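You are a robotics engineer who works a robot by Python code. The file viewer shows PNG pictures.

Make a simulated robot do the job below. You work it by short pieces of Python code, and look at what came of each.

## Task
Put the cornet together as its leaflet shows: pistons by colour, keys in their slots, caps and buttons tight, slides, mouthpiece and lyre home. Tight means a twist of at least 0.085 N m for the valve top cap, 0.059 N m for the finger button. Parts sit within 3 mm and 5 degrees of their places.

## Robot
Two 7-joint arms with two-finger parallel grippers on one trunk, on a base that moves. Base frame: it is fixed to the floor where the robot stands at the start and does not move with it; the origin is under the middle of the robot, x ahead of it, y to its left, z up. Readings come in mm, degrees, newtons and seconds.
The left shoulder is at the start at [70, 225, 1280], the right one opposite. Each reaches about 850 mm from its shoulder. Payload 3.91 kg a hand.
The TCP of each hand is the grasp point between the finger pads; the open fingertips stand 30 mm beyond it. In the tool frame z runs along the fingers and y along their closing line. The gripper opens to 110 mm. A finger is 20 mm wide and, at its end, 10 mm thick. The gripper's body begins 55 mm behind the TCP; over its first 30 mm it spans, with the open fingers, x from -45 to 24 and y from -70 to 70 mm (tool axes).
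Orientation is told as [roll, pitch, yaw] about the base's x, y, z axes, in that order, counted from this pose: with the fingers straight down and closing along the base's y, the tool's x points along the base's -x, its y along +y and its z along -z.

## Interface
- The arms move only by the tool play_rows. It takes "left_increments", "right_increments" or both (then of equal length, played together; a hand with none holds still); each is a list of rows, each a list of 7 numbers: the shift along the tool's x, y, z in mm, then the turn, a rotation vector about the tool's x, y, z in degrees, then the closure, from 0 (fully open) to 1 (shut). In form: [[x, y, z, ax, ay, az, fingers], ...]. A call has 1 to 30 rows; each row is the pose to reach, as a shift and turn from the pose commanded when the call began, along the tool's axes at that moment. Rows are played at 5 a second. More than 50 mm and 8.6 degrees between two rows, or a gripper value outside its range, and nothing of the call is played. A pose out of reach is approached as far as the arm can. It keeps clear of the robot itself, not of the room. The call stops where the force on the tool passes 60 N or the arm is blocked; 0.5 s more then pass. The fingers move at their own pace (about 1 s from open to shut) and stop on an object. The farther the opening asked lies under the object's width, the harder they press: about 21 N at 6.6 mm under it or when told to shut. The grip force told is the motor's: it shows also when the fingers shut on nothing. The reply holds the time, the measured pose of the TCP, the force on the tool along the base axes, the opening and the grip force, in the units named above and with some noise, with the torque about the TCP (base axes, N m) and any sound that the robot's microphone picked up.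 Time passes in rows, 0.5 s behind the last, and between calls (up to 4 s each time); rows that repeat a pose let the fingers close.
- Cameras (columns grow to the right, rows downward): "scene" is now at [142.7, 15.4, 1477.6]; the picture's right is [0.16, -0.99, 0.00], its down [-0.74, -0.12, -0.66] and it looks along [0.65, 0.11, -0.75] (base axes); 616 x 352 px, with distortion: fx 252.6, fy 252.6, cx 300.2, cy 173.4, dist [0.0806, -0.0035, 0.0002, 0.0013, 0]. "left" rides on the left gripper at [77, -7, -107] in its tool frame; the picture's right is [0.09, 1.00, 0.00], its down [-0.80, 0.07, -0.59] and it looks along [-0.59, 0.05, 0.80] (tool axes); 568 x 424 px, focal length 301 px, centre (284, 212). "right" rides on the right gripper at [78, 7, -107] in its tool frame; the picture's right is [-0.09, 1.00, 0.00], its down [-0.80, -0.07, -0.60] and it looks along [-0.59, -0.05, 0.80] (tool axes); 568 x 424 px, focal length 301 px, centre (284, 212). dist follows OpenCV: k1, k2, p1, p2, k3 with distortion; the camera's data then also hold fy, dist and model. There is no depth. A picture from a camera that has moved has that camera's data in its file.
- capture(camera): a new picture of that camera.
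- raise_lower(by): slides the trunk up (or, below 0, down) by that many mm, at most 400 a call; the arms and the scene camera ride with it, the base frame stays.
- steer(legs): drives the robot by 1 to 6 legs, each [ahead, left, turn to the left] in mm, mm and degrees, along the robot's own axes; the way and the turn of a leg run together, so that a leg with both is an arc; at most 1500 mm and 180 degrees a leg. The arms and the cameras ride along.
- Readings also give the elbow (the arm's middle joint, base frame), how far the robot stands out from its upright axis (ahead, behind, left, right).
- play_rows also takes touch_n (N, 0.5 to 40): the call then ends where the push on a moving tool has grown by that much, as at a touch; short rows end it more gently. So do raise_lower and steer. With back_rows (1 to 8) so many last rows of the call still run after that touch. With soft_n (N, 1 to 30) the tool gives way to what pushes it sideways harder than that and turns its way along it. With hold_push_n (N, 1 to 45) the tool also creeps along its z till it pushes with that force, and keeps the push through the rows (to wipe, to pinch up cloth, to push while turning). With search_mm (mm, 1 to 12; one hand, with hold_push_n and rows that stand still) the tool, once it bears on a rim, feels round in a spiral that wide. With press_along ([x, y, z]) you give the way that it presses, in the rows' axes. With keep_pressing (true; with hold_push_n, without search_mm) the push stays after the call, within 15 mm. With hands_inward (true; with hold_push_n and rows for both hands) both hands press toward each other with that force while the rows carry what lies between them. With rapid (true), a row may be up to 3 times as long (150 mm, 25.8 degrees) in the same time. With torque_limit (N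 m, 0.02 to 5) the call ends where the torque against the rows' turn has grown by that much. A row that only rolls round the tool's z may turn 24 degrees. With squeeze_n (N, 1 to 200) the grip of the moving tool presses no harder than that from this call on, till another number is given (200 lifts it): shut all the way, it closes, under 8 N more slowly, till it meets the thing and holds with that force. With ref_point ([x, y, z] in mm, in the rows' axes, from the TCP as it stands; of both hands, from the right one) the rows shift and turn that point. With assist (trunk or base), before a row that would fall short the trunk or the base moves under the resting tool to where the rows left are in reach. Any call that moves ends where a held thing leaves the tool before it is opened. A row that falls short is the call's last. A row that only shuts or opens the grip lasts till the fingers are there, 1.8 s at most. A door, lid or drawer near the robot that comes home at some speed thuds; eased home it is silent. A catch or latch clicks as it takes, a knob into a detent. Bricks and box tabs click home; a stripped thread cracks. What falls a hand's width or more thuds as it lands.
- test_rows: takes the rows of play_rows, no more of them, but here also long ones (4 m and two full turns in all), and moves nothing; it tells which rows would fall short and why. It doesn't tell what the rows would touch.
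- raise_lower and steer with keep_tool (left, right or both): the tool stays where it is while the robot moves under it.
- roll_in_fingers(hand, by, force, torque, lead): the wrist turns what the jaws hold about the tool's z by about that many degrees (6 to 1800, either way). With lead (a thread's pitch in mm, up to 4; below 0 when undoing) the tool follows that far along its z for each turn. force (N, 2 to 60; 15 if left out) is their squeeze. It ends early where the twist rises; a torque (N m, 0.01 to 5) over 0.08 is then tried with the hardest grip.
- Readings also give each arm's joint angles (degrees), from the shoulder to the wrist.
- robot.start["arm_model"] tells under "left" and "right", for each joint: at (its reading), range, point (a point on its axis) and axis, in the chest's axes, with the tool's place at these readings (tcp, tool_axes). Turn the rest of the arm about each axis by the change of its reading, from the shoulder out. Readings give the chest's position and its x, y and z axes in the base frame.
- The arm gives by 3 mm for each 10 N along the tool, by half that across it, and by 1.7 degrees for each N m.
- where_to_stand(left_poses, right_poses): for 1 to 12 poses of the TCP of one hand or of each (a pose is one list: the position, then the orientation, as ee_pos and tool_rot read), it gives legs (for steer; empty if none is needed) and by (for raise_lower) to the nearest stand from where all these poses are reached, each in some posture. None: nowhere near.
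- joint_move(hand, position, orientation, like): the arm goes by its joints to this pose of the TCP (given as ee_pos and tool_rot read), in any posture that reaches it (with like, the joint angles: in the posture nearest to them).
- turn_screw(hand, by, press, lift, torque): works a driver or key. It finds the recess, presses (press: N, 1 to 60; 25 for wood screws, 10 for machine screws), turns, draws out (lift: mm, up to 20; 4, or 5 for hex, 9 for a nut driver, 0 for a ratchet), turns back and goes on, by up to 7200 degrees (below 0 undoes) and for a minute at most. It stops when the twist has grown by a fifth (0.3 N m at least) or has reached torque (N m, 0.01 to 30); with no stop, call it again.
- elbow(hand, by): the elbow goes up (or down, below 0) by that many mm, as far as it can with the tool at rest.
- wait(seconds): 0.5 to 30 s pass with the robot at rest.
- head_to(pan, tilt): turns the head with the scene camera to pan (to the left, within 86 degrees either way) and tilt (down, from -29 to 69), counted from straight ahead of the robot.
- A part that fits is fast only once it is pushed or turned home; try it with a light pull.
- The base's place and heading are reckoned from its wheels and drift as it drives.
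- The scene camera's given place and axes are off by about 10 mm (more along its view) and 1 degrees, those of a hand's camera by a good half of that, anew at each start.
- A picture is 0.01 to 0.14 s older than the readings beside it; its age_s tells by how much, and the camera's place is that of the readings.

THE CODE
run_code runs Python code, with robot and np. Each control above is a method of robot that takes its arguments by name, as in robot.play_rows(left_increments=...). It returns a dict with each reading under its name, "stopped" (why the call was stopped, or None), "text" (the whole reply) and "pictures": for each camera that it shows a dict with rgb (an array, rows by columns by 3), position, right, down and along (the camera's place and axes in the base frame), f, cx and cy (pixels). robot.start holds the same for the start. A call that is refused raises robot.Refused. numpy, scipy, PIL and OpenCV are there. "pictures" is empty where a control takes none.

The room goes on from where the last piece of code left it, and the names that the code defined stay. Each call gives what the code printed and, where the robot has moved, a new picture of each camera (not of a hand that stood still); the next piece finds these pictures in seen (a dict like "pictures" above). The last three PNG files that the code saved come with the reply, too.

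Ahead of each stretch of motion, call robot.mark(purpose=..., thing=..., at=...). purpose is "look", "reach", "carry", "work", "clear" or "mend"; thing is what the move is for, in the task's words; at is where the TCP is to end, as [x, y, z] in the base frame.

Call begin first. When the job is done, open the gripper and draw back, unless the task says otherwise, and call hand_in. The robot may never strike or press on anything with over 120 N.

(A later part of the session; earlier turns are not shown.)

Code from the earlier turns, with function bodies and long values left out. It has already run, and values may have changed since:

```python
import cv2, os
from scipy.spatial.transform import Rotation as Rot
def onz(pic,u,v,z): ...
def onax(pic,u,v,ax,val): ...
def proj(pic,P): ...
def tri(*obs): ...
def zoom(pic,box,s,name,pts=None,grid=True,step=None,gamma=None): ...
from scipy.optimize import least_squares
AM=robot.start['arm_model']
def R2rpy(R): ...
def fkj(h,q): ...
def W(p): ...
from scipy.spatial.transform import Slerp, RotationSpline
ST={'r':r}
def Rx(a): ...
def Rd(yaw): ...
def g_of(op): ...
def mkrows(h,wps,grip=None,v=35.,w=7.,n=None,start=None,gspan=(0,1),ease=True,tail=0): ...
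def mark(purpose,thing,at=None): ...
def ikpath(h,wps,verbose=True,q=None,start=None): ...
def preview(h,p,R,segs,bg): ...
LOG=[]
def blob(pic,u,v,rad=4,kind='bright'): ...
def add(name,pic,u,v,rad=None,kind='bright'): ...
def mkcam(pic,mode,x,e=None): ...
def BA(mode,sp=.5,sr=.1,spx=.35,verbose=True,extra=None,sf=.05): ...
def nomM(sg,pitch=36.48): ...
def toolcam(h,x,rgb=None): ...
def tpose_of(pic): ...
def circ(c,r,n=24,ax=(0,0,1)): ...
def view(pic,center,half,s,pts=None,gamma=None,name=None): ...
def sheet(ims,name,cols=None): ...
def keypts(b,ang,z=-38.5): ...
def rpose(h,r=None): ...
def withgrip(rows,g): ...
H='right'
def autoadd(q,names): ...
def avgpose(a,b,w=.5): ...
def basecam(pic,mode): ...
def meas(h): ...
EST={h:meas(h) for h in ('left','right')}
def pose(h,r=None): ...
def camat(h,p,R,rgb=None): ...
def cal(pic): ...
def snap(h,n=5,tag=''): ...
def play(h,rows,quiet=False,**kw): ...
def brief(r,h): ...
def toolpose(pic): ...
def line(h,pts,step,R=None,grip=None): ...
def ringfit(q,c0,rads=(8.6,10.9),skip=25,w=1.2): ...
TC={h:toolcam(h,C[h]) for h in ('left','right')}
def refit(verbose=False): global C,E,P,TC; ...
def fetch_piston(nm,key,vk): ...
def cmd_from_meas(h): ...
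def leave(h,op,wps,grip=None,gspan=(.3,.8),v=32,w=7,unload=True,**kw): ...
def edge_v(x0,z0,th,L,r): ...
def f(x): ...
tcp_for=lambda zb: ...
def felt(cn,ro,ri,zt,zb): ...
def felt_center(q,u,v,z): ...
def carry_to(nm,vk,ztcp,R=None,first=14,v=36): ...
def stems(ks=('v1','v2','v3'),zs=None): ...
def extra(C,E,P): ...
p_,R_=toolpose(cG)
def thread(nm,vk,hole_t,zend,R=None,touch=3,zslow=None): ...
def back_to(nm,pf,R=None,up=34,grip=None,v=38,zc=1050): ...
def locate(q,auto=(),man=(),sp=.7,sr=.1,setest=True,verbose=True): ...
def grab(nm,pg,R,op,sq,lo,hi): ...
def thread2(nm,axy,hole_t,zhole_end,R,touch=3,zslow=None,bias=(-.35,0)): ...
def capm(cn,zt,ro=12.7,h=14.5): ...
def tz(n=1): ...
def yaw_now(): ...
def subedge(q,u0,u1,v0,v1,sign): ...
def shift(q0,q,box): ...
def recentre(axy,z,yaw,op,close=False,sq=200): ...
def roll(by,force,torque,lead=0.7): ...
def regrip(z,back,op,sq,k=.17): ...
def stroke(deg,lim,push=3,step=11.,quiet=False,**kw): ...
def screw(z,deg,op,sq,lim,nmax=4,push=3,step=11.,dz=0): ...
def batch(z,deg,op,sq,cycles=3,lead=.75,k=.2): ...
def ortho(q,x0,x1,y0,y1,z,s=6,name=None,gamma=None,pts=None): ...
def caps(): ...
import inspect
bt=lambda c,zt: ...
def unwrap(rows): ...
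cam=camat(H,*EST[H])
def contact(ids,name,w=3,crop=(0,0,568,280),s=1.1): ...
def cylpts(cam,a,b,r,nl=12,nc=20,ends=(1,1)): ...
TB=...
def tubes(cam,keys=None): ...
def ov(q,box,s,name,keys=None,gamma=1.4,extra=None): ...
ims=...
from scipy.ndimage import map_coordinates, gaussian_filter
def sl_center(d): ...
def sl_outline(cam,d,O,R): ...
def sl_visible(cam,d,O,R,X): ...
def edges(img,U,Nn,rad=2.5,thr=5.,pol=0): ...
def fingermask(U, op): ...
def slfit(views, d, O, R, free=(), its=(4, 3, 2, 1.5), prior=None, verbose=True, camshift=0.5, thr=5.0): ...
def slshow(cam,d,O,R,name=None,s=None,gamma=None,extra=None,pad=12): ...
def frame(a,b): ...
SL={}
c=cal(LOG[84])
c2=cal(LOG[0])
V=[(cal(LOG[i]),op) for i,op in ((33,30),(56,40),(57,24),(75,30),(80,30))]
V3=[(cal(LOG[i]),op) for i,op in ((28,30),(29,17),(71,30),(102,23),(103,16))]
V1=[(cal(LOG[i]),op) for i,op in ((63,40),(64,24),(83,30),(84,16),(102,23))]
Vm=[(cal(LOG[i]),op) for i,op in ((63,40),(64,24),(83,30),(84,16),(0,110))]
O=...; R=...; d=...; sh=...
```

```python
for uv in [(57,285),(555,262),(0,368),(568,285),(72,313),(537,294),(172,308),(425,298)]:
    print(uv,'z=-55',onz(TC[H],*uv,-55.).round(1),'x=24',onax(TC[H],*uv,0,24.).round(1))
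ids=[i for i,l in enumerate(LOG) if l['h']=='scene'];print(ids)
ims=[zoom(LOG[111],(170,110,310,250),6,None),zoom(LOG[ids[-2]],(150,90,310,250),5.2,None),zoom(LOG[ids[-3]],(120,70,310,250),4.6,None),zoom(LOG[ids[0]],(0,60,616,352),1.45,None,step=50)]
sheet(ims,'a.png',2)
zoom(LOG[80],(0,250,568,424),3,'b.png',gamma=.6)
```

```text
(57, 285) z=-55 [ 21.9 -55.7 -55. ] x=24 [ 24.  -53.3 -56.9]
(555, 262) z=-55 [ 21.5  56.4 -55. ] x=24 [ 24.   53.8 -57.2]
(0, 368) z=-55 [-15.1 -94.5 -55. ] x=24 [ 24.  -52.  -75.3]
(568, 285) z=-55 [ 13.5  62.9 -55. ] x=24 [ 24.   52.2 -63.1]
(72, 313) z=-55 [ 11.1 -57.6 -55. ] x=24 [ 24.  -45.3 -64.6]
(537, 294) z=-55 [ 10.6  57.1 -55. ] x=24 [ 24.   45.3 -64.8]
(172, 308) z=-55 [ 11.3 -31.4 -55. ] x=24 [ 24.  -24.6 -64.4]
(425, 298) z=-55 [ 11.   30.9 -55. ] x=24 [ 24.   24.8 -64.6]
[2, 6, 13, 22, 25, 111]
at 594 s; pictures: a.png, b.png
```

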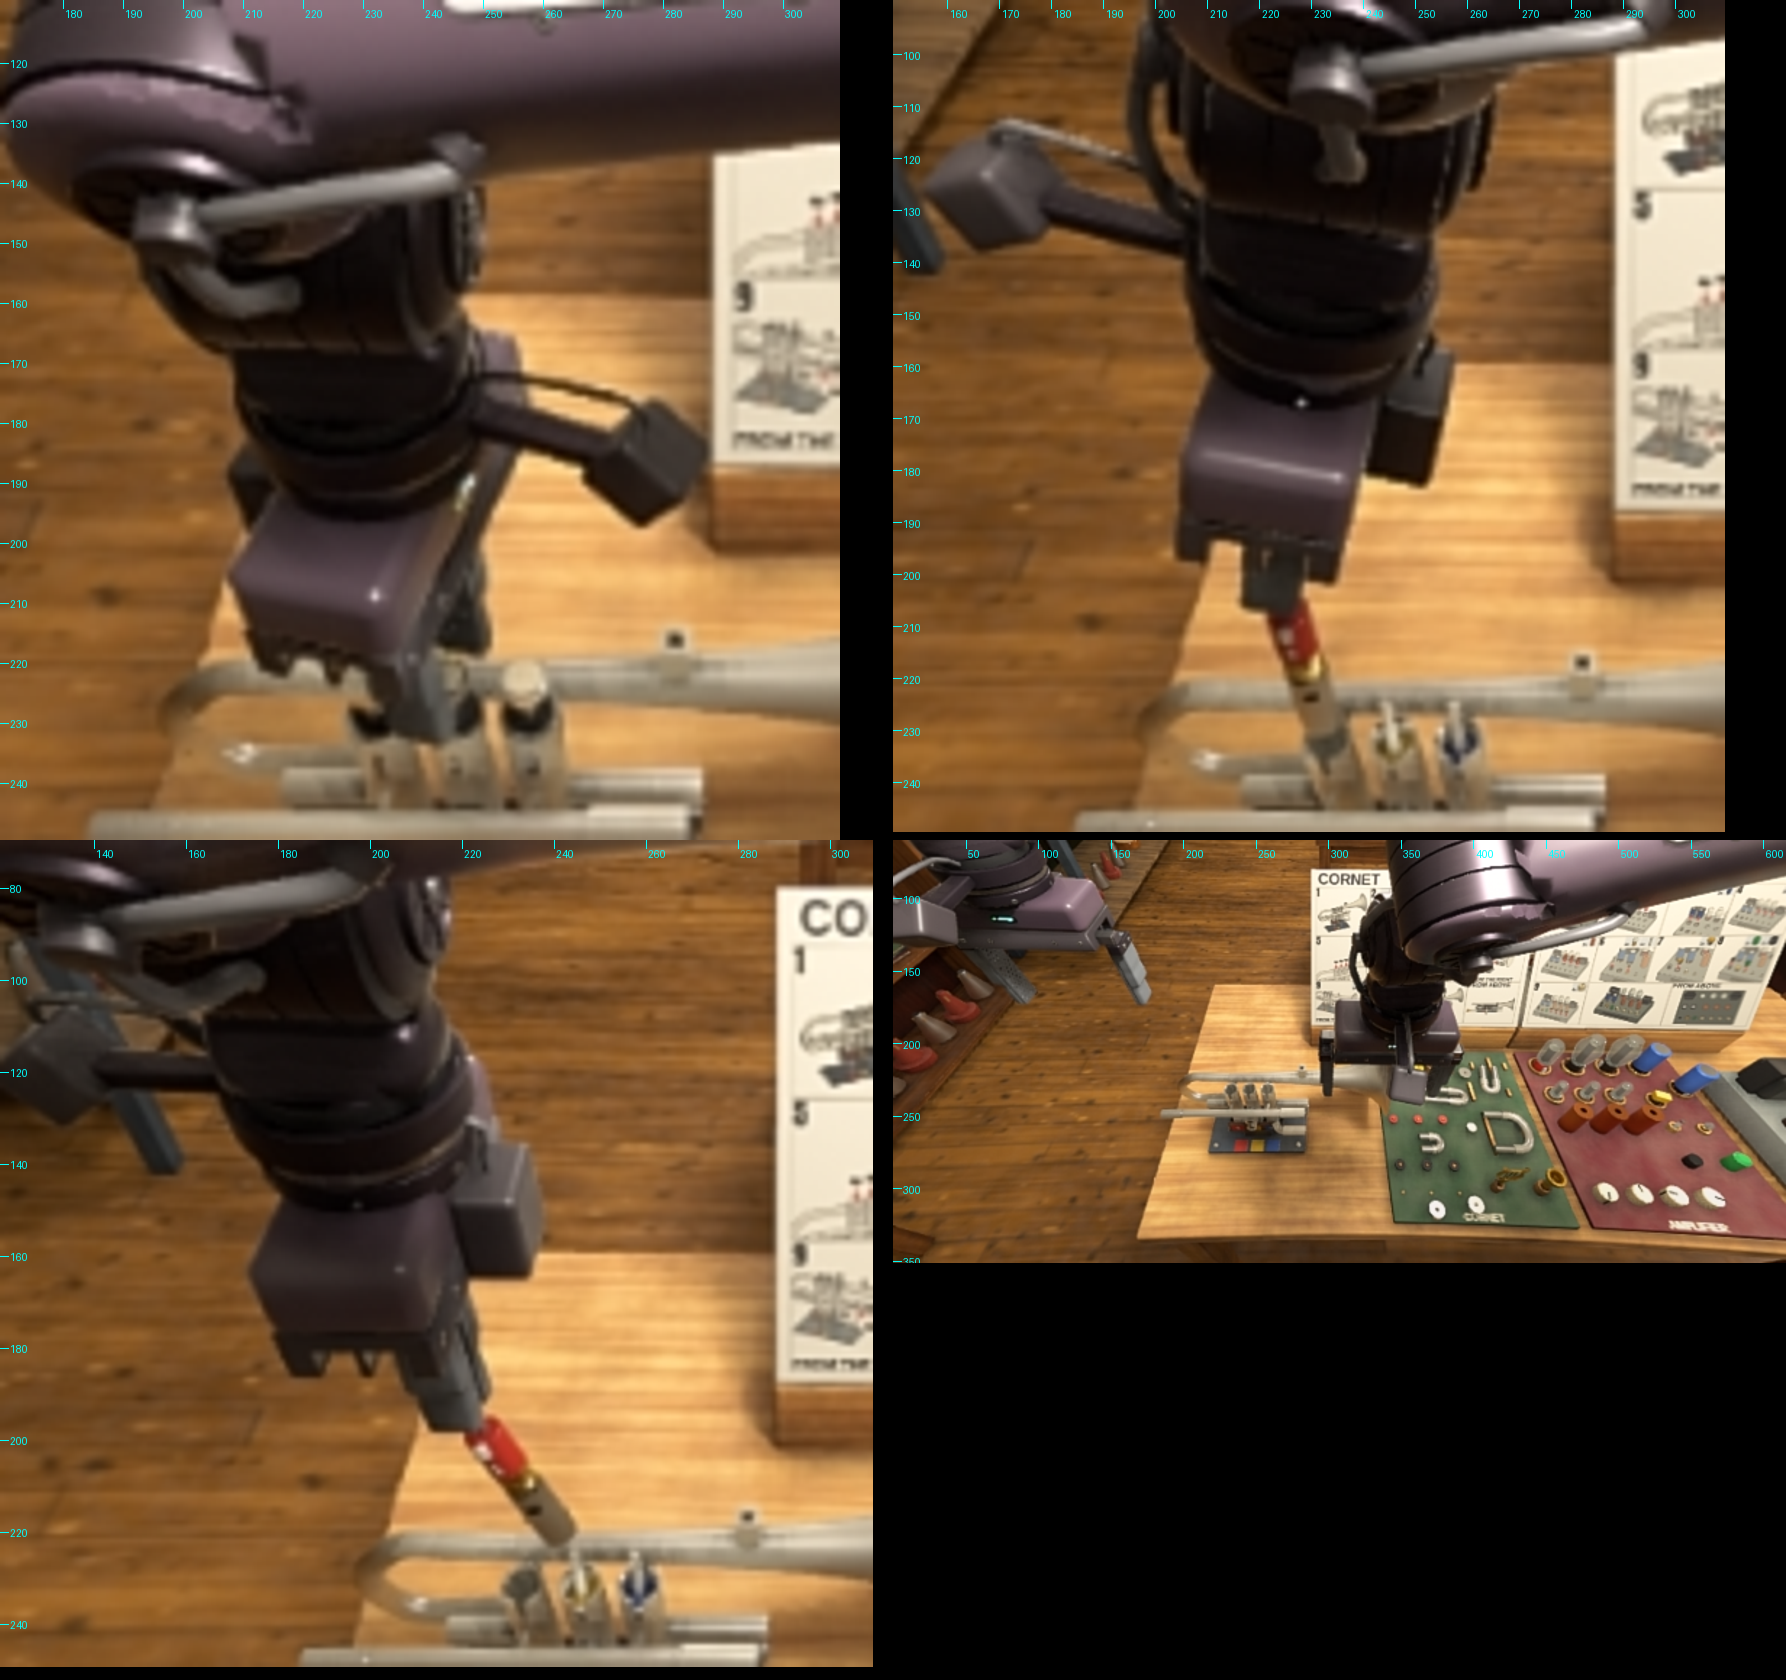

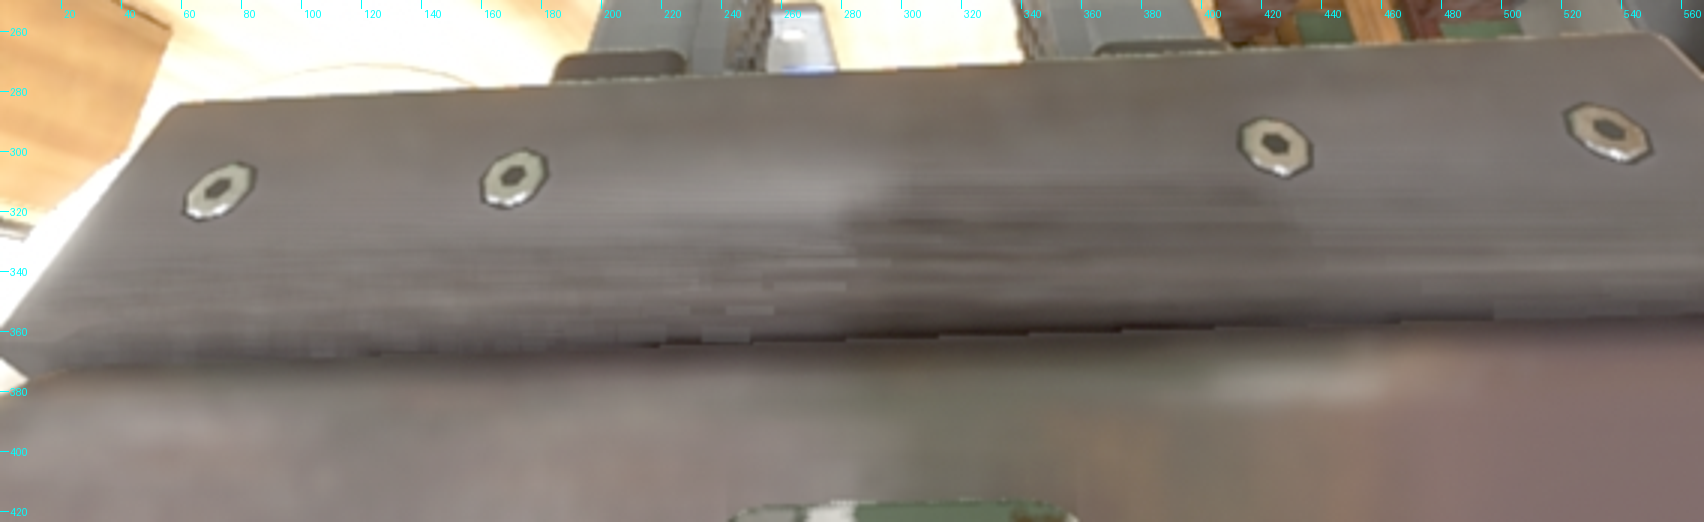

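```python
print(AM['right']);print(ST['r']['text'])
def jointsW(h,q):
    r=ST['r'];C_=np.array(r['chest axes']).T;t,Rc,Pj,J=fkj(h,q)
    return np.array([W(C_@x+np.array(r['chest position'])) for x in np.vstack([Pj,t])])
print(jointsW(H,np.array(ST['r']['right_joint angles'])).round())
print(jointsW('left',np.array(ST['r']['left_joint angles'])).round())
```

```text
{'at': [135.34, 23.05, -118.42, 123.58, -59.84, 29.57, -171.97], 'range': [[-66.0, 170.0], [-23.0, 147.0], [-147.0, 147.0], [2.0, 144.0], [-84.0, 84.0], [-115.0, 115.0], [-172.0, 172.0]], 'point': [[65.5, -156.0, 0.3], [65.5, -226.0, 0.2], [123.5, -261.3, 59.3], [270.4, -327.4, 195.5], [323.9, -71.0, 81.3], [360.9, -65.8, 16.3], [361.3, -65.8, -38.7]], 'axis': [[0.0, -1.0, -0.0008], [0.7138, 0.0006, -0.7003], [0.6444, -0.392, 0.6565], [-0.4973, 0.4374, 0.7493], [0.8582, 0.1211, 0.4989], [-0.1396, 0.9902, -0.0002], [0.0062, 0.0007, -1.0]], 'slides': [False, False, False, False, False, False, False], 'tcp': [362.1, -65.7, -173.7], 'tool_axes': [[-1.0, 0.0, -0.0062], [0.0, 1.0, 0.0007], [0.0062, 0.0007, -1.0]]}
time: 594.3
left_ee_pos: [590.4, 691.7, 1181.0]
left_tool_rot: [-0.2, 0.1, 9.8]
left_ft_force: [1.0, 0.0, 0.2]
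left_mean force: [0.03, -0.06, -0.09]
left_ft_torque: [-0.06, -0.01, 0.0]
left_opening: 110.0
left_gripper_force: 0.0
left_joint angles: [-4.9, 132.8, 6.5, 108.4, -73.6, 39.8, 118.9]
left_elbow: [290.0, 670.4, 1480.2]
right_ee_pos: [672.0, 402.7, 1008.6]
right_tool_rot: [0.6, 0.4, 86.8]
right_ft_force: [-0.2, 0.1, -0.4]
right_mean force: [0.09, 0.07, -0.08]
right_ft_torque: [-0.01, 0.0, 0.02]
right_opening: 25.9
right_gripper_force: 0.0
right_joint angles: [105.8, -10.2, -109.5, 77.2, -71.6, 20.4, 101.0]
right_elbow: [635.2, 121.3, 1351.5]
trunk travel left (down, up): [-772.0, 168.0]
robot x, y, heading: [259.8, 216.2, 9.9]
stands out: [501.0, 265.0, 524.0, 286.0]
chest position: [263.3, 216.3, 1276.7]
chest axes: [[0.9854, 0.17, -0.0037], [-0.17, 0.9854, -0.0023], [0.0033, 0.0029, 1.0]]
head pan, tilt: [0.1, 46.1]
fingers rolled: 12.0
strokes: 2
stopped: the twist at the wrist rose to the torque asked for
[[ 362.   12. 1277.]
 [ 362.  -58. 1277.]
 [ 447.  -42. 1301.]
 [ 644.   14. 1350.]
 [ 704.  282. 1272.]
 [ 729.  281. 1201.]
 [ 729.  280. 1146.]
 [ 728.  280. 1011.]]
[[ 362.  322. 1277.]
 [ 362.  392. 1277.]
 [ 367.  458. 1337.]
 [ 400.  611. 1479.]
 [ 671.  537. 1431.]
 [ 695.  579. 1373.]
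 [ 695.  579. 1318.]
 [ 695.  579. 1183.]]
at 594 s; pictures: none, as the robot has not moved
```

```python
src=inspect.getsource(slfit).replace("res.append((((proj(cam,X)-Ue)*Nn).sum(1)/.4)[ok])","e_=(((proj(cam,X)-Ue)*Nn).sum(1)/.4)[ok];res.append(np.sign(e_)*1.5*np.sqrt(np.log1p((e_/1.5)**2)))").replace("loss='cauchy',f_scale=1.5,diff_step=None","").replace("least_squares(f,x0,)","least_squares(f,x0)")
exec(src)
d,O,R=SL['s2'];d.update(Li=16,Lo=8,S=22,ri=5.62,ro=7.08,rb=6.38)
V=[(cal(LOG[i]),op) for i,op in ((33,30),(56,40),(57,24),(75,30),(80,30))]
d,O,R,sh=slfit(V,d,O,R,its=(2,1.5),camshift=.8);SL['s2']=(d,O,R)
def grip_on(al,ut,wt):
    """tool pose in slide frame (a,b,n): tip face centre at u=ut,w=wt; angle al from the legs' axis"""
    al=np.radians(al);z=np.array([np.cos(al),0,-np.sin(al)]);x=np.array([np.sin(al),0,np.cos(al)])
    return np.array([-ut,0,wt])-30*z,np.c_[x,np.cross(z,x),z]
def tool_for(O,R,G): return O+R@G[0],R@G[1]
G2=grip_on(78,26.8,-3.9)
pg2,Rg2=tool_for(O,R,G2);print(pg2,R2rpy(Rg2))
Rs2=frame([1,0,0],[0,0,1]);print(Rs2[:,2])
Oh2=np.array([700.8+16,281.7,893.])
ph2,Rh2=tool_for(Oh2,Rs2,G2);print(ph2,Rh2.round(2))
def chk(h,wps,q=None,start=None):
    q=np.array(ST['r'][h+'_joint angles']) if q is None else q;st=start or pose(h)
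    for w_ in wps:
        q=ikpath(h,[w_],q=q,start=st);st=(np.array(w_[0],float),w_[1]);print('      ',jointsW(h,q)[3:6].round().astype(int).tolist())
    return q
p0,R0=EST[H]
wpsA=[(p0+[0,0,24],R0),([p0[0]-8,p0[1]-80,1058],Rd(105)),([712,60,1058],Rd(185)),([706,-40,1000],Rx(8)@Rd(255)),(pg2-75*Rg2[:,2],Rg2),(pg2-25*Rg2[:,2],Rg2)]
qA=chk(H,wpsA+[(pg2,Rg2)])
sl=Slerp([0,1],Rot.from_matrix([Rg2,Rh2]));Rm=lambda t:sl(t).as_matrix()
wpsB=[(pg2+[0,0,40],Rg2),([660,-10,930],Rm(.25)),([620,100,945],Rm(.6)),([630,220,915],Rm(.9)),(ph2-[36,0,0],Rh2),(ph2,Rh2)]
qB=chk(H,wpsB,q=qA,start=(pg2,Rg2))
```

```text
O [706.08  -4.32 815.93] a [-0.027, 0.998, 0.055] b [-1.0, -0.027, 0.002] {'S': 22.0, 'Li': 16.0, 'Lo': 8.0, 'ri': 5.62, 'ro': 7.08, 'rb': 6.38} n [50, 53, 52, 64, 15] med 0.25 sh [[-0.4, 0.2, -0.1], [0.3, 0.5, 0.1], [-0.2, -0.6, -0.9], [-0.2, -0.2, 0.6], [0.5, 0.1, 0.2]]
[707.06 -38.69 839.53] [ -0.11  15.13 -88.48]
[ 0. -1.  0.]
[683.76 256.26 893.  ] [[ 0.98  0.    0.21]
 [-0.21  0.    0.98]
 [ 0.   -1.    0.  ]]
[ 731.  282. 1033.] [ 1.  0. 77.] q [ 108.  -10. -108.   76.  -73.   23.  100.] err 0.0 worst 0.1
       [[641, 15, 1361], [705, 285, 1292], [733, 283, 1223]]
[ 723.  202. 1058.] [  0.   0. 105.] q [ 115.    5. -110.   95.  -70.   23.   75.] err 0.3 worst 0.3
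       [[637, -66, 1398], [693, 202, 1317], [723, 202, 1248]]
[ 712   60 1058] [   0.    0. -175.] q [ 129.   26. -127.  116.  -59.   24.  -10.] err 0.0 worst 0.0
       [[585, -175, 1442], [682, 63, 1317], [712, 60, 1248]]
[ 706  -40 1000] [  -2.    8. -105.] q [ 130.   46. -144.  120.  -50.   16.  -98.] err 0.0 worst 0.0
       [[538, -264, 1407], [687, -69, 1261], [706, -66, 1188]]
[708. -58. 912.] [ -0.  15. -88.] q [ 114.   52. -144.  112.  -41.   11. -127.] err 0.0 worst 0.1
       [[545, -288, 1341], [699, -119, 1169], [709, -108, 1095]]
[707. -45. 864.] [ -0.  15. -88.] q [ 105.   47. -143.  108.  -35.    7. -126.] err 0.1 worst 0.1
       [[571, -270, 1316], [702, -109, 1120], [709, -95, 1047]]
[707. -39. 840.] [ -0.  15. -88.] q [ 100.   45. -143.  105.  -32.    6. -126.] err 0.0 worst 0.0
       [[582, -261, 1302], [703, -103, 1096], [709, -88, 1023]]
[707. -39. 880.] [ -0.  15. -88.] q [ 107.   48. -143.  110.  -36.    8. -125.] err 0.0 worst 0.0
       [[568, -271, 1325], [701, -102, 1136], [709, -88, 1063]]
[660 -10 930] [ -22.   28. -114.] q [ 108.   60. -139.  115.  -37.   25. -109.] err 0.3 worst 0.3
       [[518, -312, 1314], [680, -137, 1156], [693, -115, 1085]]
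[620 100 945] [ -61.   26. -157.] q [  85.   62. -128.  118.  -10.   30.  -76.] err 0.0 worst 0.0
       [[515, -316, 1253], [630, -119, 1081], [648, -68, 1029]]
[630 220 915] [-84.   8. 175.] q [  54.   44. -115.  105.   21.   23.  -51.] err 0.0 worst 0.0
       [[542, -253, 1137], [584, -33, 959], [612, 32, 933]]
[648. 256. 893.] [-90.   0. 168.] q [  44.   35. -109.   95.   28.   22.  -43.] err 0.1 worst 0.1
       [[535, -215, 1089], [573, 7, 913], [608, 70, 893]]
[684. 256. 893.] [-90.   0. 168.] q [  46.   33. -107.   89.   27.   25.  -40.] err 0.0 worst 0.0
       [[545, -206, 1091], [606, 9, 913], [644, 70, 893]]
at 594 s; pictures: none, as the robot has not moved
```

```python
mark('reach','second valve slide',pg2-25*Rg2[:,2])
rows=unwrap(mkrows(H,wpsA,grip=g_of(46),v=38,w=8.4,gspan=(.3,.8)));print(len(rows))
t_=robot.test_rows(right_increments=rows)['text'];print(t_)
assert 'every row' in t_ and len(rows)<=30
r=play(H,rows)
cS=snap(H,6,'over s2')
d,O,R=SL['s2'];cam=cal(cS)
d_,O_,R_,_=slfit([(cam,46)],d,O,R,its=(4,2.5,1.5),prior=np.array([3,3,1.5,1,1,3]),camshift=.01)
slshow(cam,d_,O_,R_,'z.png',s=8,pad=30)
```

```text
32
Traceback (most recent call last):
  File "code163", line 3, in <module>
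    t_=robot.test_rows(right_increments=rows)['text'];print(t_)
       ~~~~~~~~~~~~~~~^^^^^^^^^^^^^^^^^^^^^^^
Refused: the rows must be a list of 1 to 30 entries
at 594 s; pictures: none, as the robot has not moved
```

```python
wpsA=[(p0+[0,0,24],Rd(80)),([p0[0]-8,p0[1]-80,1058],Rd(110)),([712,60,1058],Rd(175)),([706,-40,1000],Rx(6)@Rd(230)),(pg2-75*Rg2[:,2],Rx(13)@Rd(264)),(pg2-25*Rg2[:,2],Rg2)]
rows=unwrap(mkrows(H,wpsA,grip=g_of(46),v=42,w=8.4,n=22,gspan=(.3,.8)));print(len(rows))
t_=robot.test_rows(right_increments=rows)['text'];print(t_)
assert 'every row' in t_ and len(rows)<=30
r=play(H,rows)
cS=snap(H,6,'over s2')
d,O,R=SL['s2'];cam=cal(cS)
d_,O_,R_,_=slfit([(cam,46)],d,O,R,its=(4,2.5,1.5),prior=np.array([3,3,1.5,1,1,3]),camshift=.01)
slshow(cam,d_,O_,R_,'z.png',s=8,pad=30)
```

```text
27
every row is in reach
right t=600.1 p=[707.9 -44.4 863.7] (meas-pred [1.1 1.5 0.1]) rpy=[ -0.1  15.2 -88.5] F=[-0.2  0.4 -1.2] T=[0.01, -0.002, 0.03] open=46.0 gf=0.0 q=[  94   55 -126  108  -47    3 -132]
O [704.98  -6.09 814.85] a [-0.03, 0.998, 0.058] b [-1.0, -0.03, 0.002] {'S': 22.0, 'Li': 16.0, 'Lo': 8.0, 'ri': 5.62, 'ro': 7.08, 'rb': 6.38} n [60] med 0.21 sh [[-0.0, -0.0, -0.0]]
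at 600 s; pictures: scene, right, z.png
```

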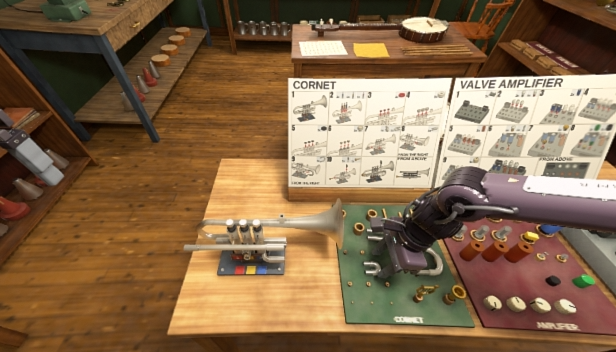

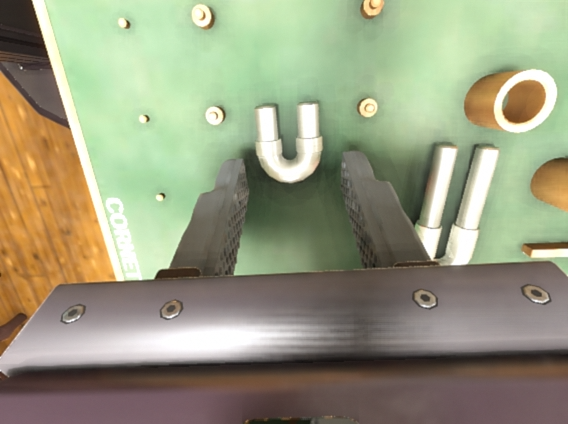

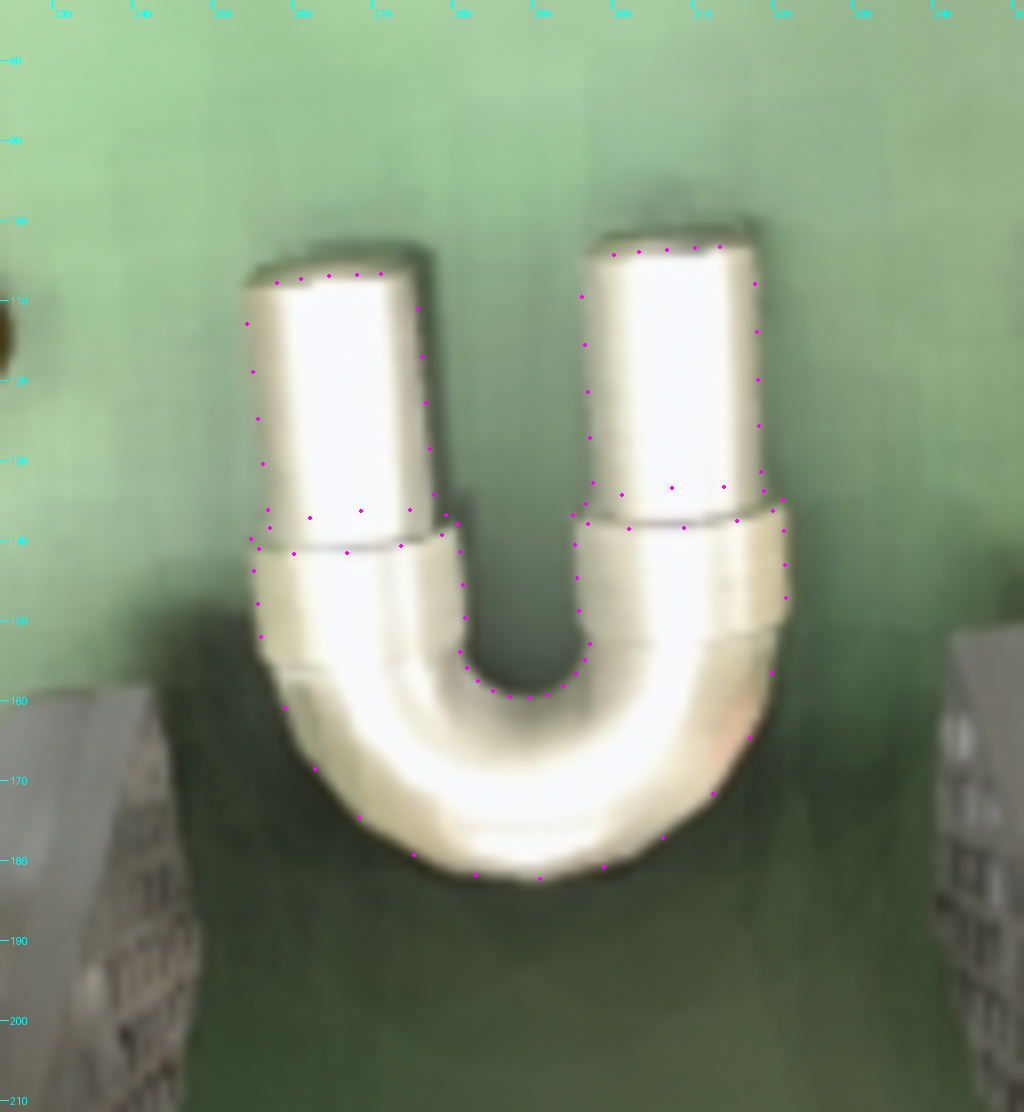

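```python
locate(cS,['pin1','pin2','pin3'],sp=1.0)
cam=cal(cS)
d_,O_,R_,_=slfit([(cam,46)],d,O,R,its=(3,2,1.5),prior=np.array([3,3,1.0,1,1,3]),camshift=.01)
pg2,Rg2=tool_for(O_,R_,G2);print(pg2,R2rpy(Rg2),'lowest corner',(pg2+Rg2@[-10,0,30]).round(1))
mark('reach','second valve slide',pg2)
rows=mkrows(H,[(pg2,Rg2)],n=4,ease=False,grip=g_of(44))
r=play(H,withgrip(rows,1.0),squeeze_n=25)
cSh=snap(H,8,'s2 held')
def tcam(q): return dict(TC[q['h']],rgb=q['rgb'])
def inhand(q,d,Ot,Rt,op,prior=(2,.3,2,2,3,1),**kw):
    return slfit([(tcam(q),op)],d,Ot,Rt,its=(4,2.5,1.5),prior=np.array(prior,float),camshift=.01,**kw)[1:3]
Rt0=G2[1].T;Ot0=-Rt0@G2[0]
print(Ot0,Rt0[:,0])
Ot,Rt=inhand(cSh,d,Ot0,Rt0,r['right_opening'])
print('shift in slide frame',Rt0.T@(Ot-Ot0),np.degrees(Rot.from_matrix(Rt0.T@Rt).as_rotvec()))
slshow(tcam(cSh),d,Ot,Rt,'z.png',s=8,pad=25)
```

```text
located [709.22 -43.74 864.69] shift [ 1.32  0.67  0.97  0.02  0.   -0.01] [('pin1', [-0.0, -0.2]), ('pin2', [0.1, 0.2]), ('pin3', [0.0, 0.0])]
O [706.26  -5.4  815.63] a [-0.032, 0.998, 0.056] b [-0.999, -0.032, 0.002] {'S': 22.0, 'Li': 16.0, 'Lo': 8.0, 'ri': 5.62, 'ro': 7.08, 'rb': 6.38} n [60] med 0.2 sh [[0.0, -0.0, -0.0]]
[707.41 -39.81 839.17] [ -0.12  15.24 -88.2 ] lowest corner [707.4 -41.6 807.6]
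right t=601.8 p=[708.4 -42.5 841.8] (meas-pred [ 0.9 -2.6  2.6]) rpy=[  0.   15.5 -88.1] F=[ 0.6 -1.3 10.4] T=[-0.026, 0.086, 0.01] open=34.9 gf=21.3 q=[  90   53 -126  105  -44    2 -134]
[27.03  0.   31.76] [0.98 0.   0.21]
O [27.85  0.   33.27] a [0.984, -0.003, 0.176] b [-0.001, -1.0, -0.007] {'S': 22.0, 'Li': 16.0, 'Lo': 8.0, 'ri': 5.62, 'ro': 7.08, 'rb': 6.38} n [52] med 0.2 sh [[0.0, 0.0, 0.0]]
shift in slide frame [ 1.12 -0.   -1.31] [ 0.38 -1.87  0.15]
at 602 s; pictures: scene, right, z.png
```

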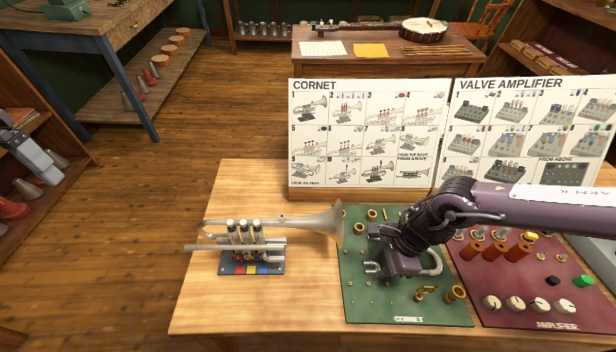

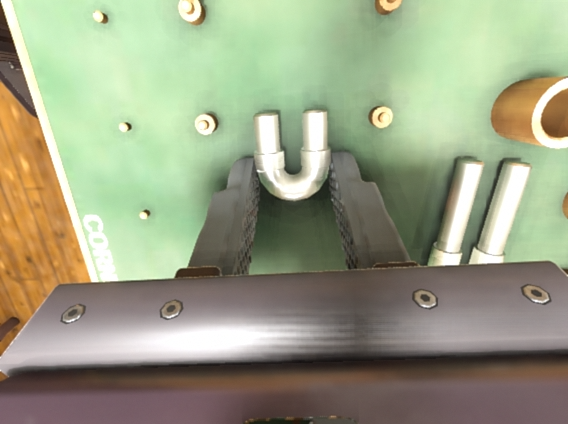

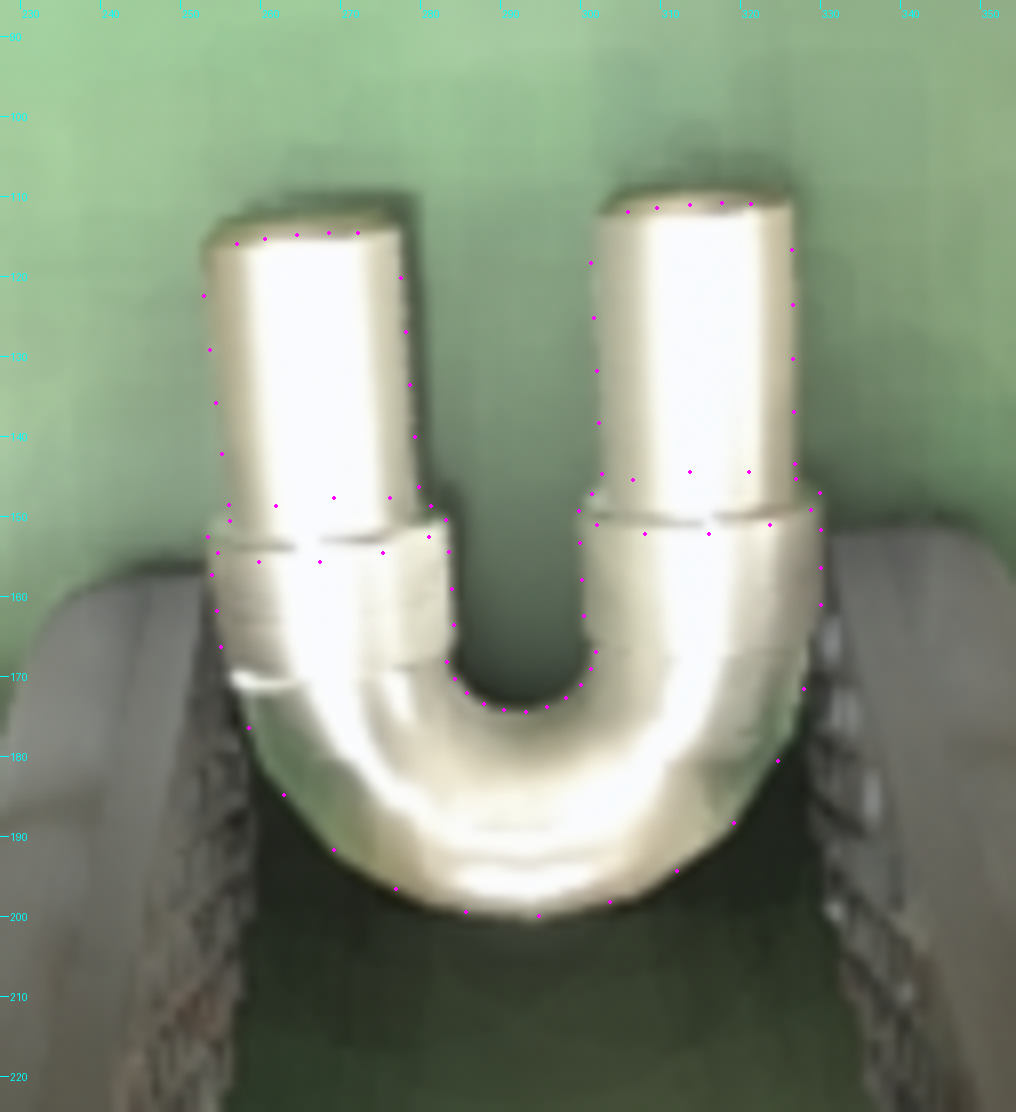

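```python
Ot,Rt=inhand(cSh,d,Ot0,Rt0,34.9,prior=(2,.3,2,1,.7,1));print(Ot,Rt[:,0])
def hand_for(O,R,Ot,Rt):
    Rh=R@Rt.T;return O-Rh@Ot,Rh
ph,Rh=hand_for(np.array([700.8-13,281.7,893.5]),Rs2,Ot,Rt);print(ph,R2rpy(Rh))
p0,R0=EST[H]
sl=Slerp([0,1],Rot.from_matrix([R0,Rh]));Rm=lambda t:sl(t).as_matrix()
wpsB=[(p0+[0,-2,45],R0),([665,-8,932],Rm(.25)),([622,100,945],Rm(.62)),([622,220,912],Rm(.93)),(ph-[14,2,-1],Rh),(ph,Rh)]
rows=mkrows(H,wpsB,v=32,w=7.5);print(len(rows))
# clearance of the camera and fingers from the bell and the tubes along the path
def bellr(Y): return np.interp(Y,[66,72,80,90,100,115,130,150,190,260,400],[59,50,41,33,28,23,20,16.5,12,9,7])
def clear_cornet(X):
    X=np.atleast_2d(X);o=[]
    Ys=np.r_[np.arange(66,130,2),np.arange(130,400,6)];rad=np.hypot(X[:,0]-766,X[:,2]-931)
    o.append(np.hypot(np.maximum(rad[:,None]-bellr(Ys)[None],0),X[:,1][:,None]-Ys[None]).min(1))
    segs=[TB[k] for k in TB]+[([706,234,923],[706,385,923],6),([732,253.7,850],[732,253.7,985],11.6),([732,281.7,850],[732,281.7,985],11.6),([732,309.7,850],[732,309.7,985],11.6)]
    for a,b,r_ in segs:
        a=np.array(a,float);b=np.array(b,float);L=np.linalg.norm(b-a);ax=(b-a)/L;t=(X-a)@ax;rr=np.linalg.norm(X-a-t[:,None]*ax,axis=1)-r_
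        o.append(np.hypot(np.maximum(rr,0),np.maximum(np.maximum(-t,t-L),0)))
    o.append(X[:,2]-810)
    return np.array(o).min(0)
def handpts(h,op):
    g=lambda xs,ys,zs:np.array([[x,y,z] for x in xs for y in ys for z in zs],float)
    cy=7 if h=='right' else -7
    return dict(body=g(np.linspace(-24,24,7),np.linspace(-57,57,15),(-55,-80,-105)),motor=g((-45,),np.linspace(-30,30,5),(-55,-80,-105)),
      cam=g((62,77,95),(cy-15,cy,cy+15),(-97,-112,-130)),wrist=np.array([[48*np.cos(t),48*np.sin(t),z] for t in np.arange(0,6.28,.4) for z in (-110,-140,-170,-200,-230)]),
      fing=np.vstack([g((-10,0,10),(s*op/2,s*(op/2+10)),(30,20,10,2)) for s in (1,-1)]+[g((-10,0,10),(s*op/2,s*(op/2+15)),(0,-15,-30,-45)) for s in (1,-1)]))
def pathclear(h,rows,op,start=None,fn=None):
    p0,R0=start or EST[h];out={};hp=handpts(h,op)
    for j,rw in enumerate(rows):
        p=p0+R0@rw[:3];R=R0@Rot.from_rotvec(np.radians(rw[3:6])).as_matrix()
        for k,X in hp.items():
            c=(fn or clear_cornet)(p+X@R.T).min()
            if k not in out or c<out[k][0]: out[k]=(round(float(c),1),j)
    print(out)
pathclear(H,rows[2:],35)
pathclear(H,mkrows(H,[(ph+[29,0,0],Rh)],start=(ph,Rh),n=3),35,start=(ph,Rh))
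print(robot.test_rows(right_increments=rows)['text'])
```

```text
O [28.16  0.   33.54] a [0.978, -0.003, 0.206] b [-0.003, -1.0, -0.003] {'S': 22.0, 'Li': 16.0, 'Lo': 8.0, 'ri': 5.62, 'ro': 7.08, 'rb': 6.38} n [51] med 0.2 sh [[0.0, 0.0, 0.0]]
[28.16  0.   33.54] [ 0.98 -0.    0.21]
[653.32 254.7  893.66] [-89.85  -0.16 168.09]
23
{'body': (26.7, 20), 'motor': (53.9, 20), 'cam': (0.0, 15), 'wrist': (36.0, 20), 'fing': (30.7, 20)}
{'body': (4.1, 2), 'motor': (53.9, 0), 'cam': (8.3, 2), 'wrist': (22.4, 2), 'fing': (1.9, 2)}
every row is in reach
at 602 s; pictures: scene
```

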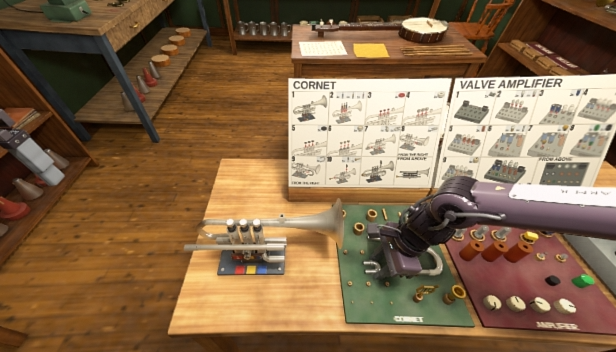

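```python
wpsB=[(p0+[0,-2,45],R0),([655,-8,935],Rm(.25)),([596,100,940],Rm(.68)),([596,215,910],Rm(.97)),(ph-[20,3,-1],Rh),(ph,Rh)]
rows=mkrows(H,wpsB,v=32,w=7.5);print(len(rows))
pathclear(H,rows[2:],35)
def lyre_clear(X):
    X=np.atleast_2d(X);d1=np.linalg.norm(np.maximum(np.abs(X-[639,-114,855])-[4,20,45],0),axis=1);d2=np.linalg.norm(np.maximum(np.abs(X-[639,-181.5,840])-[14,14,31],0),axis=1);return np.minimum(d1,d2)
pathclear(H,rows,35,fn=lyre_clear)
chk(H,wpsB);
print(robot.test_rows(right_increments=rows)['text'])
```

```text
24
{'body': (26.7, 21), 'motor': (53.9, 21), 'cam': (19.1, 15), 'wrist': (36.0, 21), 'fing': (30.7, 21)}
{'body': (14.9, 0), 'motor': (37.3, 0), 'cam': (116.7, 0), 'wrist': (42.7, 17), 'fing': (43.5, 1)}
[708. -44. 887.] [  0.  15. -88.] q [  96.   56. -125.  109.  -49.    4. -132.] err 0.0 worst 0.0
       [[542, -299, 1283], [706, -111, 1143], [710, -95, 1070]]
[655  -8 935] [ -22.   28. -114.] q [  95.   66. -119.  115.  -48.   22. -113.] err 0.0 worst 0.3
       [[499, -326, 1276], [679, -138, 1160], [687, -113, 1090]]
[596 100 940] [ -68.   23. -165.] q [  69.   68. -115.  119.  -11.   30.  -76.] err 0.0 worst 0.0
       [[477, -331, 1220], [597, -130, 1055], [615, -77, 1005]]
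[596 215 910] [-88.   2. 170.] q [  41.   47. -108.  108.   22.   23.  -54.] err 0.0 worst 0.0
       [[500, -266, 1107], [534, -36, 940], [563, 28, 916]]
[633. 252. 895.] [-90.  -0. 168.] q [  39.   38. -104.   98.   23.   23.  -48.] err 0.1 worst 0.1
       [[515, -228, 1080], [561, 2, 917], [594, 66, 895]]
[653. 255. 894.] [-90.  -0. 168.] q [  40.   36. -103.   95.   22.   24.  -46.] err 0.0 worst 0.0
       [[522, -221, 1079], [580, 6, 916], [614, 69, 894]]
every row is in reach
at 602 s; pictures: scene
```

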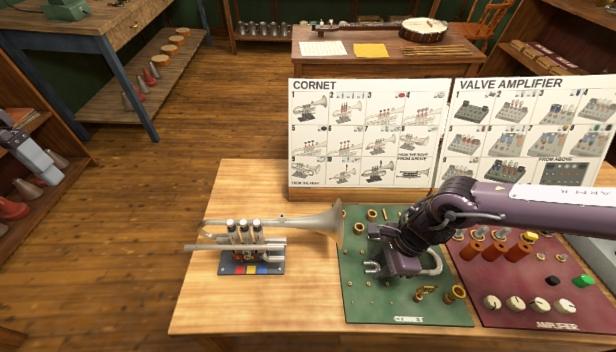

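```python
mark('carry','second valve slide',ph)
r=play(H,rows)
cS2=snap(H,8,'s2 before tubes')
Ot2,Rt2=inhand(cS2,d,Ot,Rt,34.9,prior=(2,.3,2,1,.7,1))
cam=cal(cS2)
X=np.vstack([tubes(cam,['s2l','s2u','ml','mu','s3u','s3l']),EST[H][0]+sl_outline(tcam(cS2),d,Ot2,Rt2)[0]@EST[H][1].T])
zoom(cS2,(200,0,400,215),7,'z.png',pts=proj(cam,X))
```

```text
right t=606.9 p=[650.5 256.  887.6] (meas-pred [-2.8  1.3 -6.1]) rpy=[-89.8   0.  168.2] F=[ 0.6  0.4 -0.7] T=[0.033, 0.015, 0.01] open=34.8 gf=20.6 q=[  39   36 -102   94   21   24  -48]
O [28.84  0.05 33.03] a [0.978, 0.004, 0.208] b [0.004, -1.0, -0.002] {'S': 22.0, 'Li': 16.0, 'Lo': 8.0, 'ri': 5.62, 'ro': 7.08, 'rb': 6.38} n [52] med 0.14 sh [[0.0, 0.0, -0.0]]
at 607 s; pictures: scene, right, z.png
```

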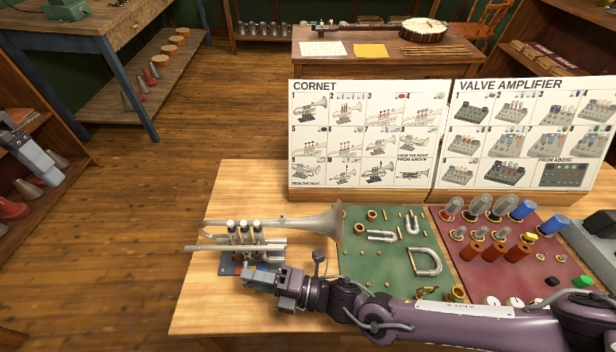

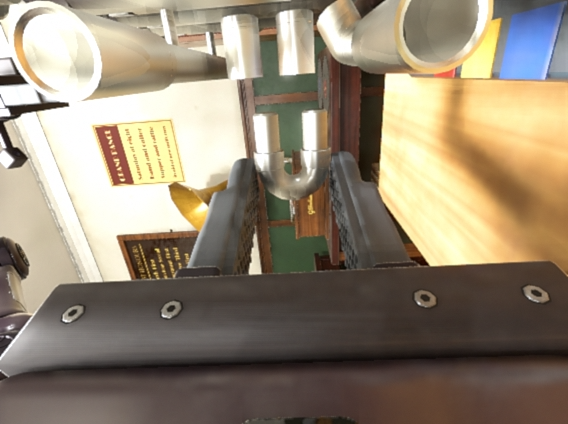

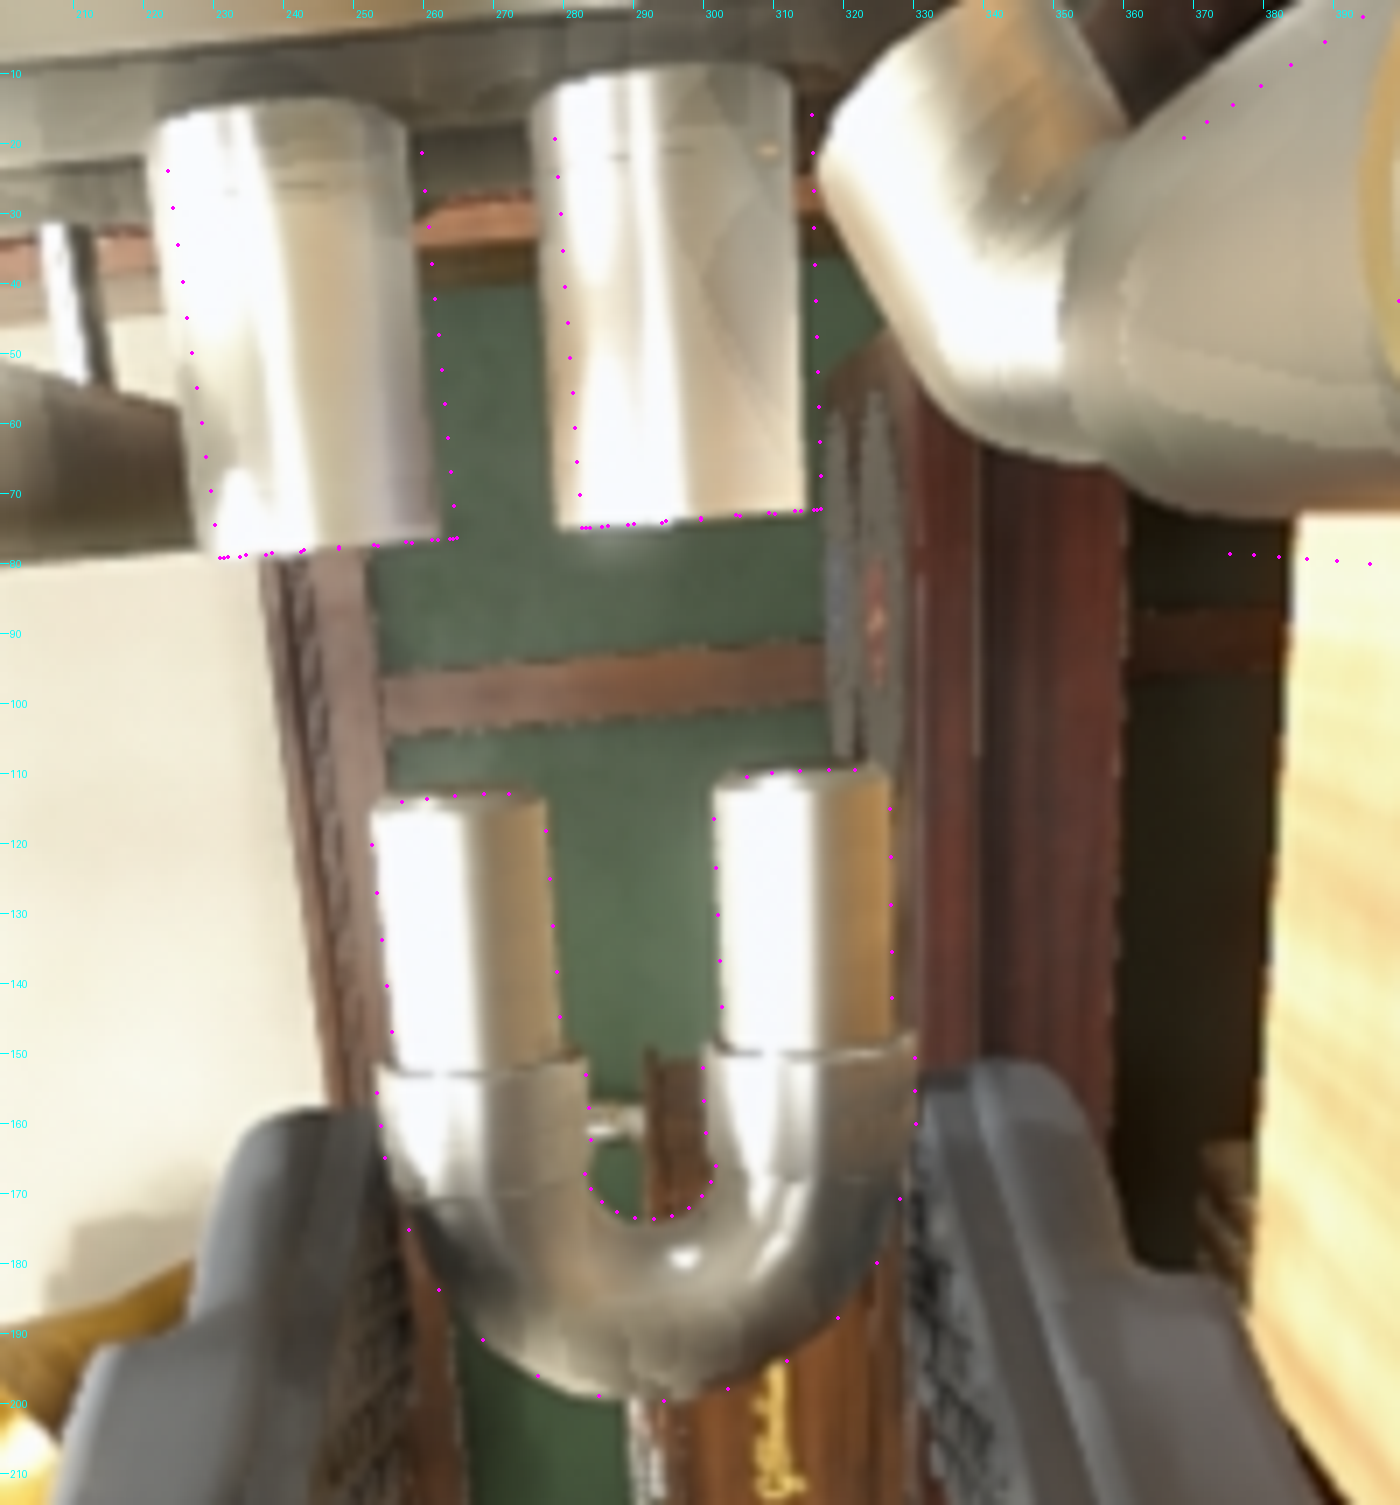

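```python
def cyl_outline(cam,a,b,r,t0=1.5,t1=None,nl=12,end=True,sides=(1,-1),full=False):
    a=np.array(a,float);b=np.array(b,float);L=np.linalg.norm(b-a);ax=(b-a)/L;o=cam['position']-a;al=o@ax;o=o-ax*al;D=np.linalg.norm(o);e1=o/D;e2=np.cross(ax,e1)
    cs=r/D;sn=np.sqrt(1-cs*cs);X=[];N=[]
    for sg in sides:
        n=cs*e1+sg*sn*e2
        for t in np.linspace(t0,t1 or L-1.5,nl): X.append(a+ax*t+r*n);N.append(n)
    if end:
        s_=-1 if al<0 else 1
        for th in np.radians(np.linspace(-50,50,7)):
            X.append(a+r*(s_*np.cos(th)*e1+np.sin(th)*e2));N.append(-ax)
    return np.array(X),np.array(N)
def cylfit(cam,cyls,its=(5,3,1.5),prior=(3,3,3),freer=True,rot=None,thr=5.,op=None,verbose=True,mask=None):
    """cyls: list of dict(a,b,r,...). fits a common shift (and small turn, radius change)"""
    x=np.zeros(7);c0=np.mean([c['a'] for c in cyls],0)
    def model(x):
        Rr=Rot.from_rotvec(np.radians(x[4:])).as_matrix();o=[cyl_outline(cam,**dict(c,a=c0+x[:3]+Rr@(np.array(c['a'])-c0),b=c0+x[:3]+Rr@(np.array(c['b'])-c0),r=c['r']+x[3])) for c in cyls]
        return np.vstack([a for a,b in o]),np.vstack([b for a,b in o])
    sig=np.r_[prior,.5 if freer else 1e-3,rot if rot is not None else [1e-3]*3]
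    for rad in its:
        X,N=model(x);U=proj(cam,X);Nn=proj(cam,X+.1*N)-U;Nn/=np.linalg.norm(Nn,axis=1)[:,None]+1e-9
        Ue,ok=edges(np.sqrt(cam['rgb'].astype(float)*255),U,Nn,rad,thr);ok&=(U[:,0]>3)&(U[:,0]<564)&(U[:,1]>3)&(U[:,1]<420)
        if op is not None: ok&=~fingermask(U,op)
        if mask is not None: ok&=~mask(U)
        def f(x):
            e_=(((proj(cam,model(x)[0])-Ue)*Nn).sum(1)/.4)[ok];return np.r_[np.sign(e_)*1.5*np.sqrt(np.log1p((e_/1.5)**2)),3*x/sig]
        so=least_squares(f,x);x=so.x
    if verbose: print('shift',x[:3].round(2),'dr %.2f'%x[3],'rot',x[4:].round(2),'n',ok.sum(),'med',np.median(np.abs(so.fun[:-7])*.4).round(2))
    return x,model(x)[0]
cy=[dict(a=[700.8,281.7,z],b=[720,281.7,z],r=7.1,t1=17) for z in (882,904)]
x,X=cylfit(cam,cy,prior=(5,5,5))
x2,X2=cylfit(cam,cy,prior=(5,5,5),rot=[1,1,1])
pe,Re=EST[H];print('slide tips at',pe+Re@Ot2,'dir',Re@Rt2[:,0],Re@Rt2[:,1])
zoom(cS2,(0,0,568,130),3.4,'a.png',pts=proj(cam,np.vstack([X,tubes(cam,['ml','mu'])])))
```

```text
shift [0.21 0.28 1.17] dr 0.29 rot [-0.  0.  0.] n 60 med 0.2
shift [0.2  0.27 1.17] dr 0.29 rot [-0.09 -0.    0.02] n 60 med 0.19
slide tips at [685.48 282.42 887.45] dir [ 1.  0. -0.] [0. 0. 1.]
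at 607 s; pictures: a.png
```

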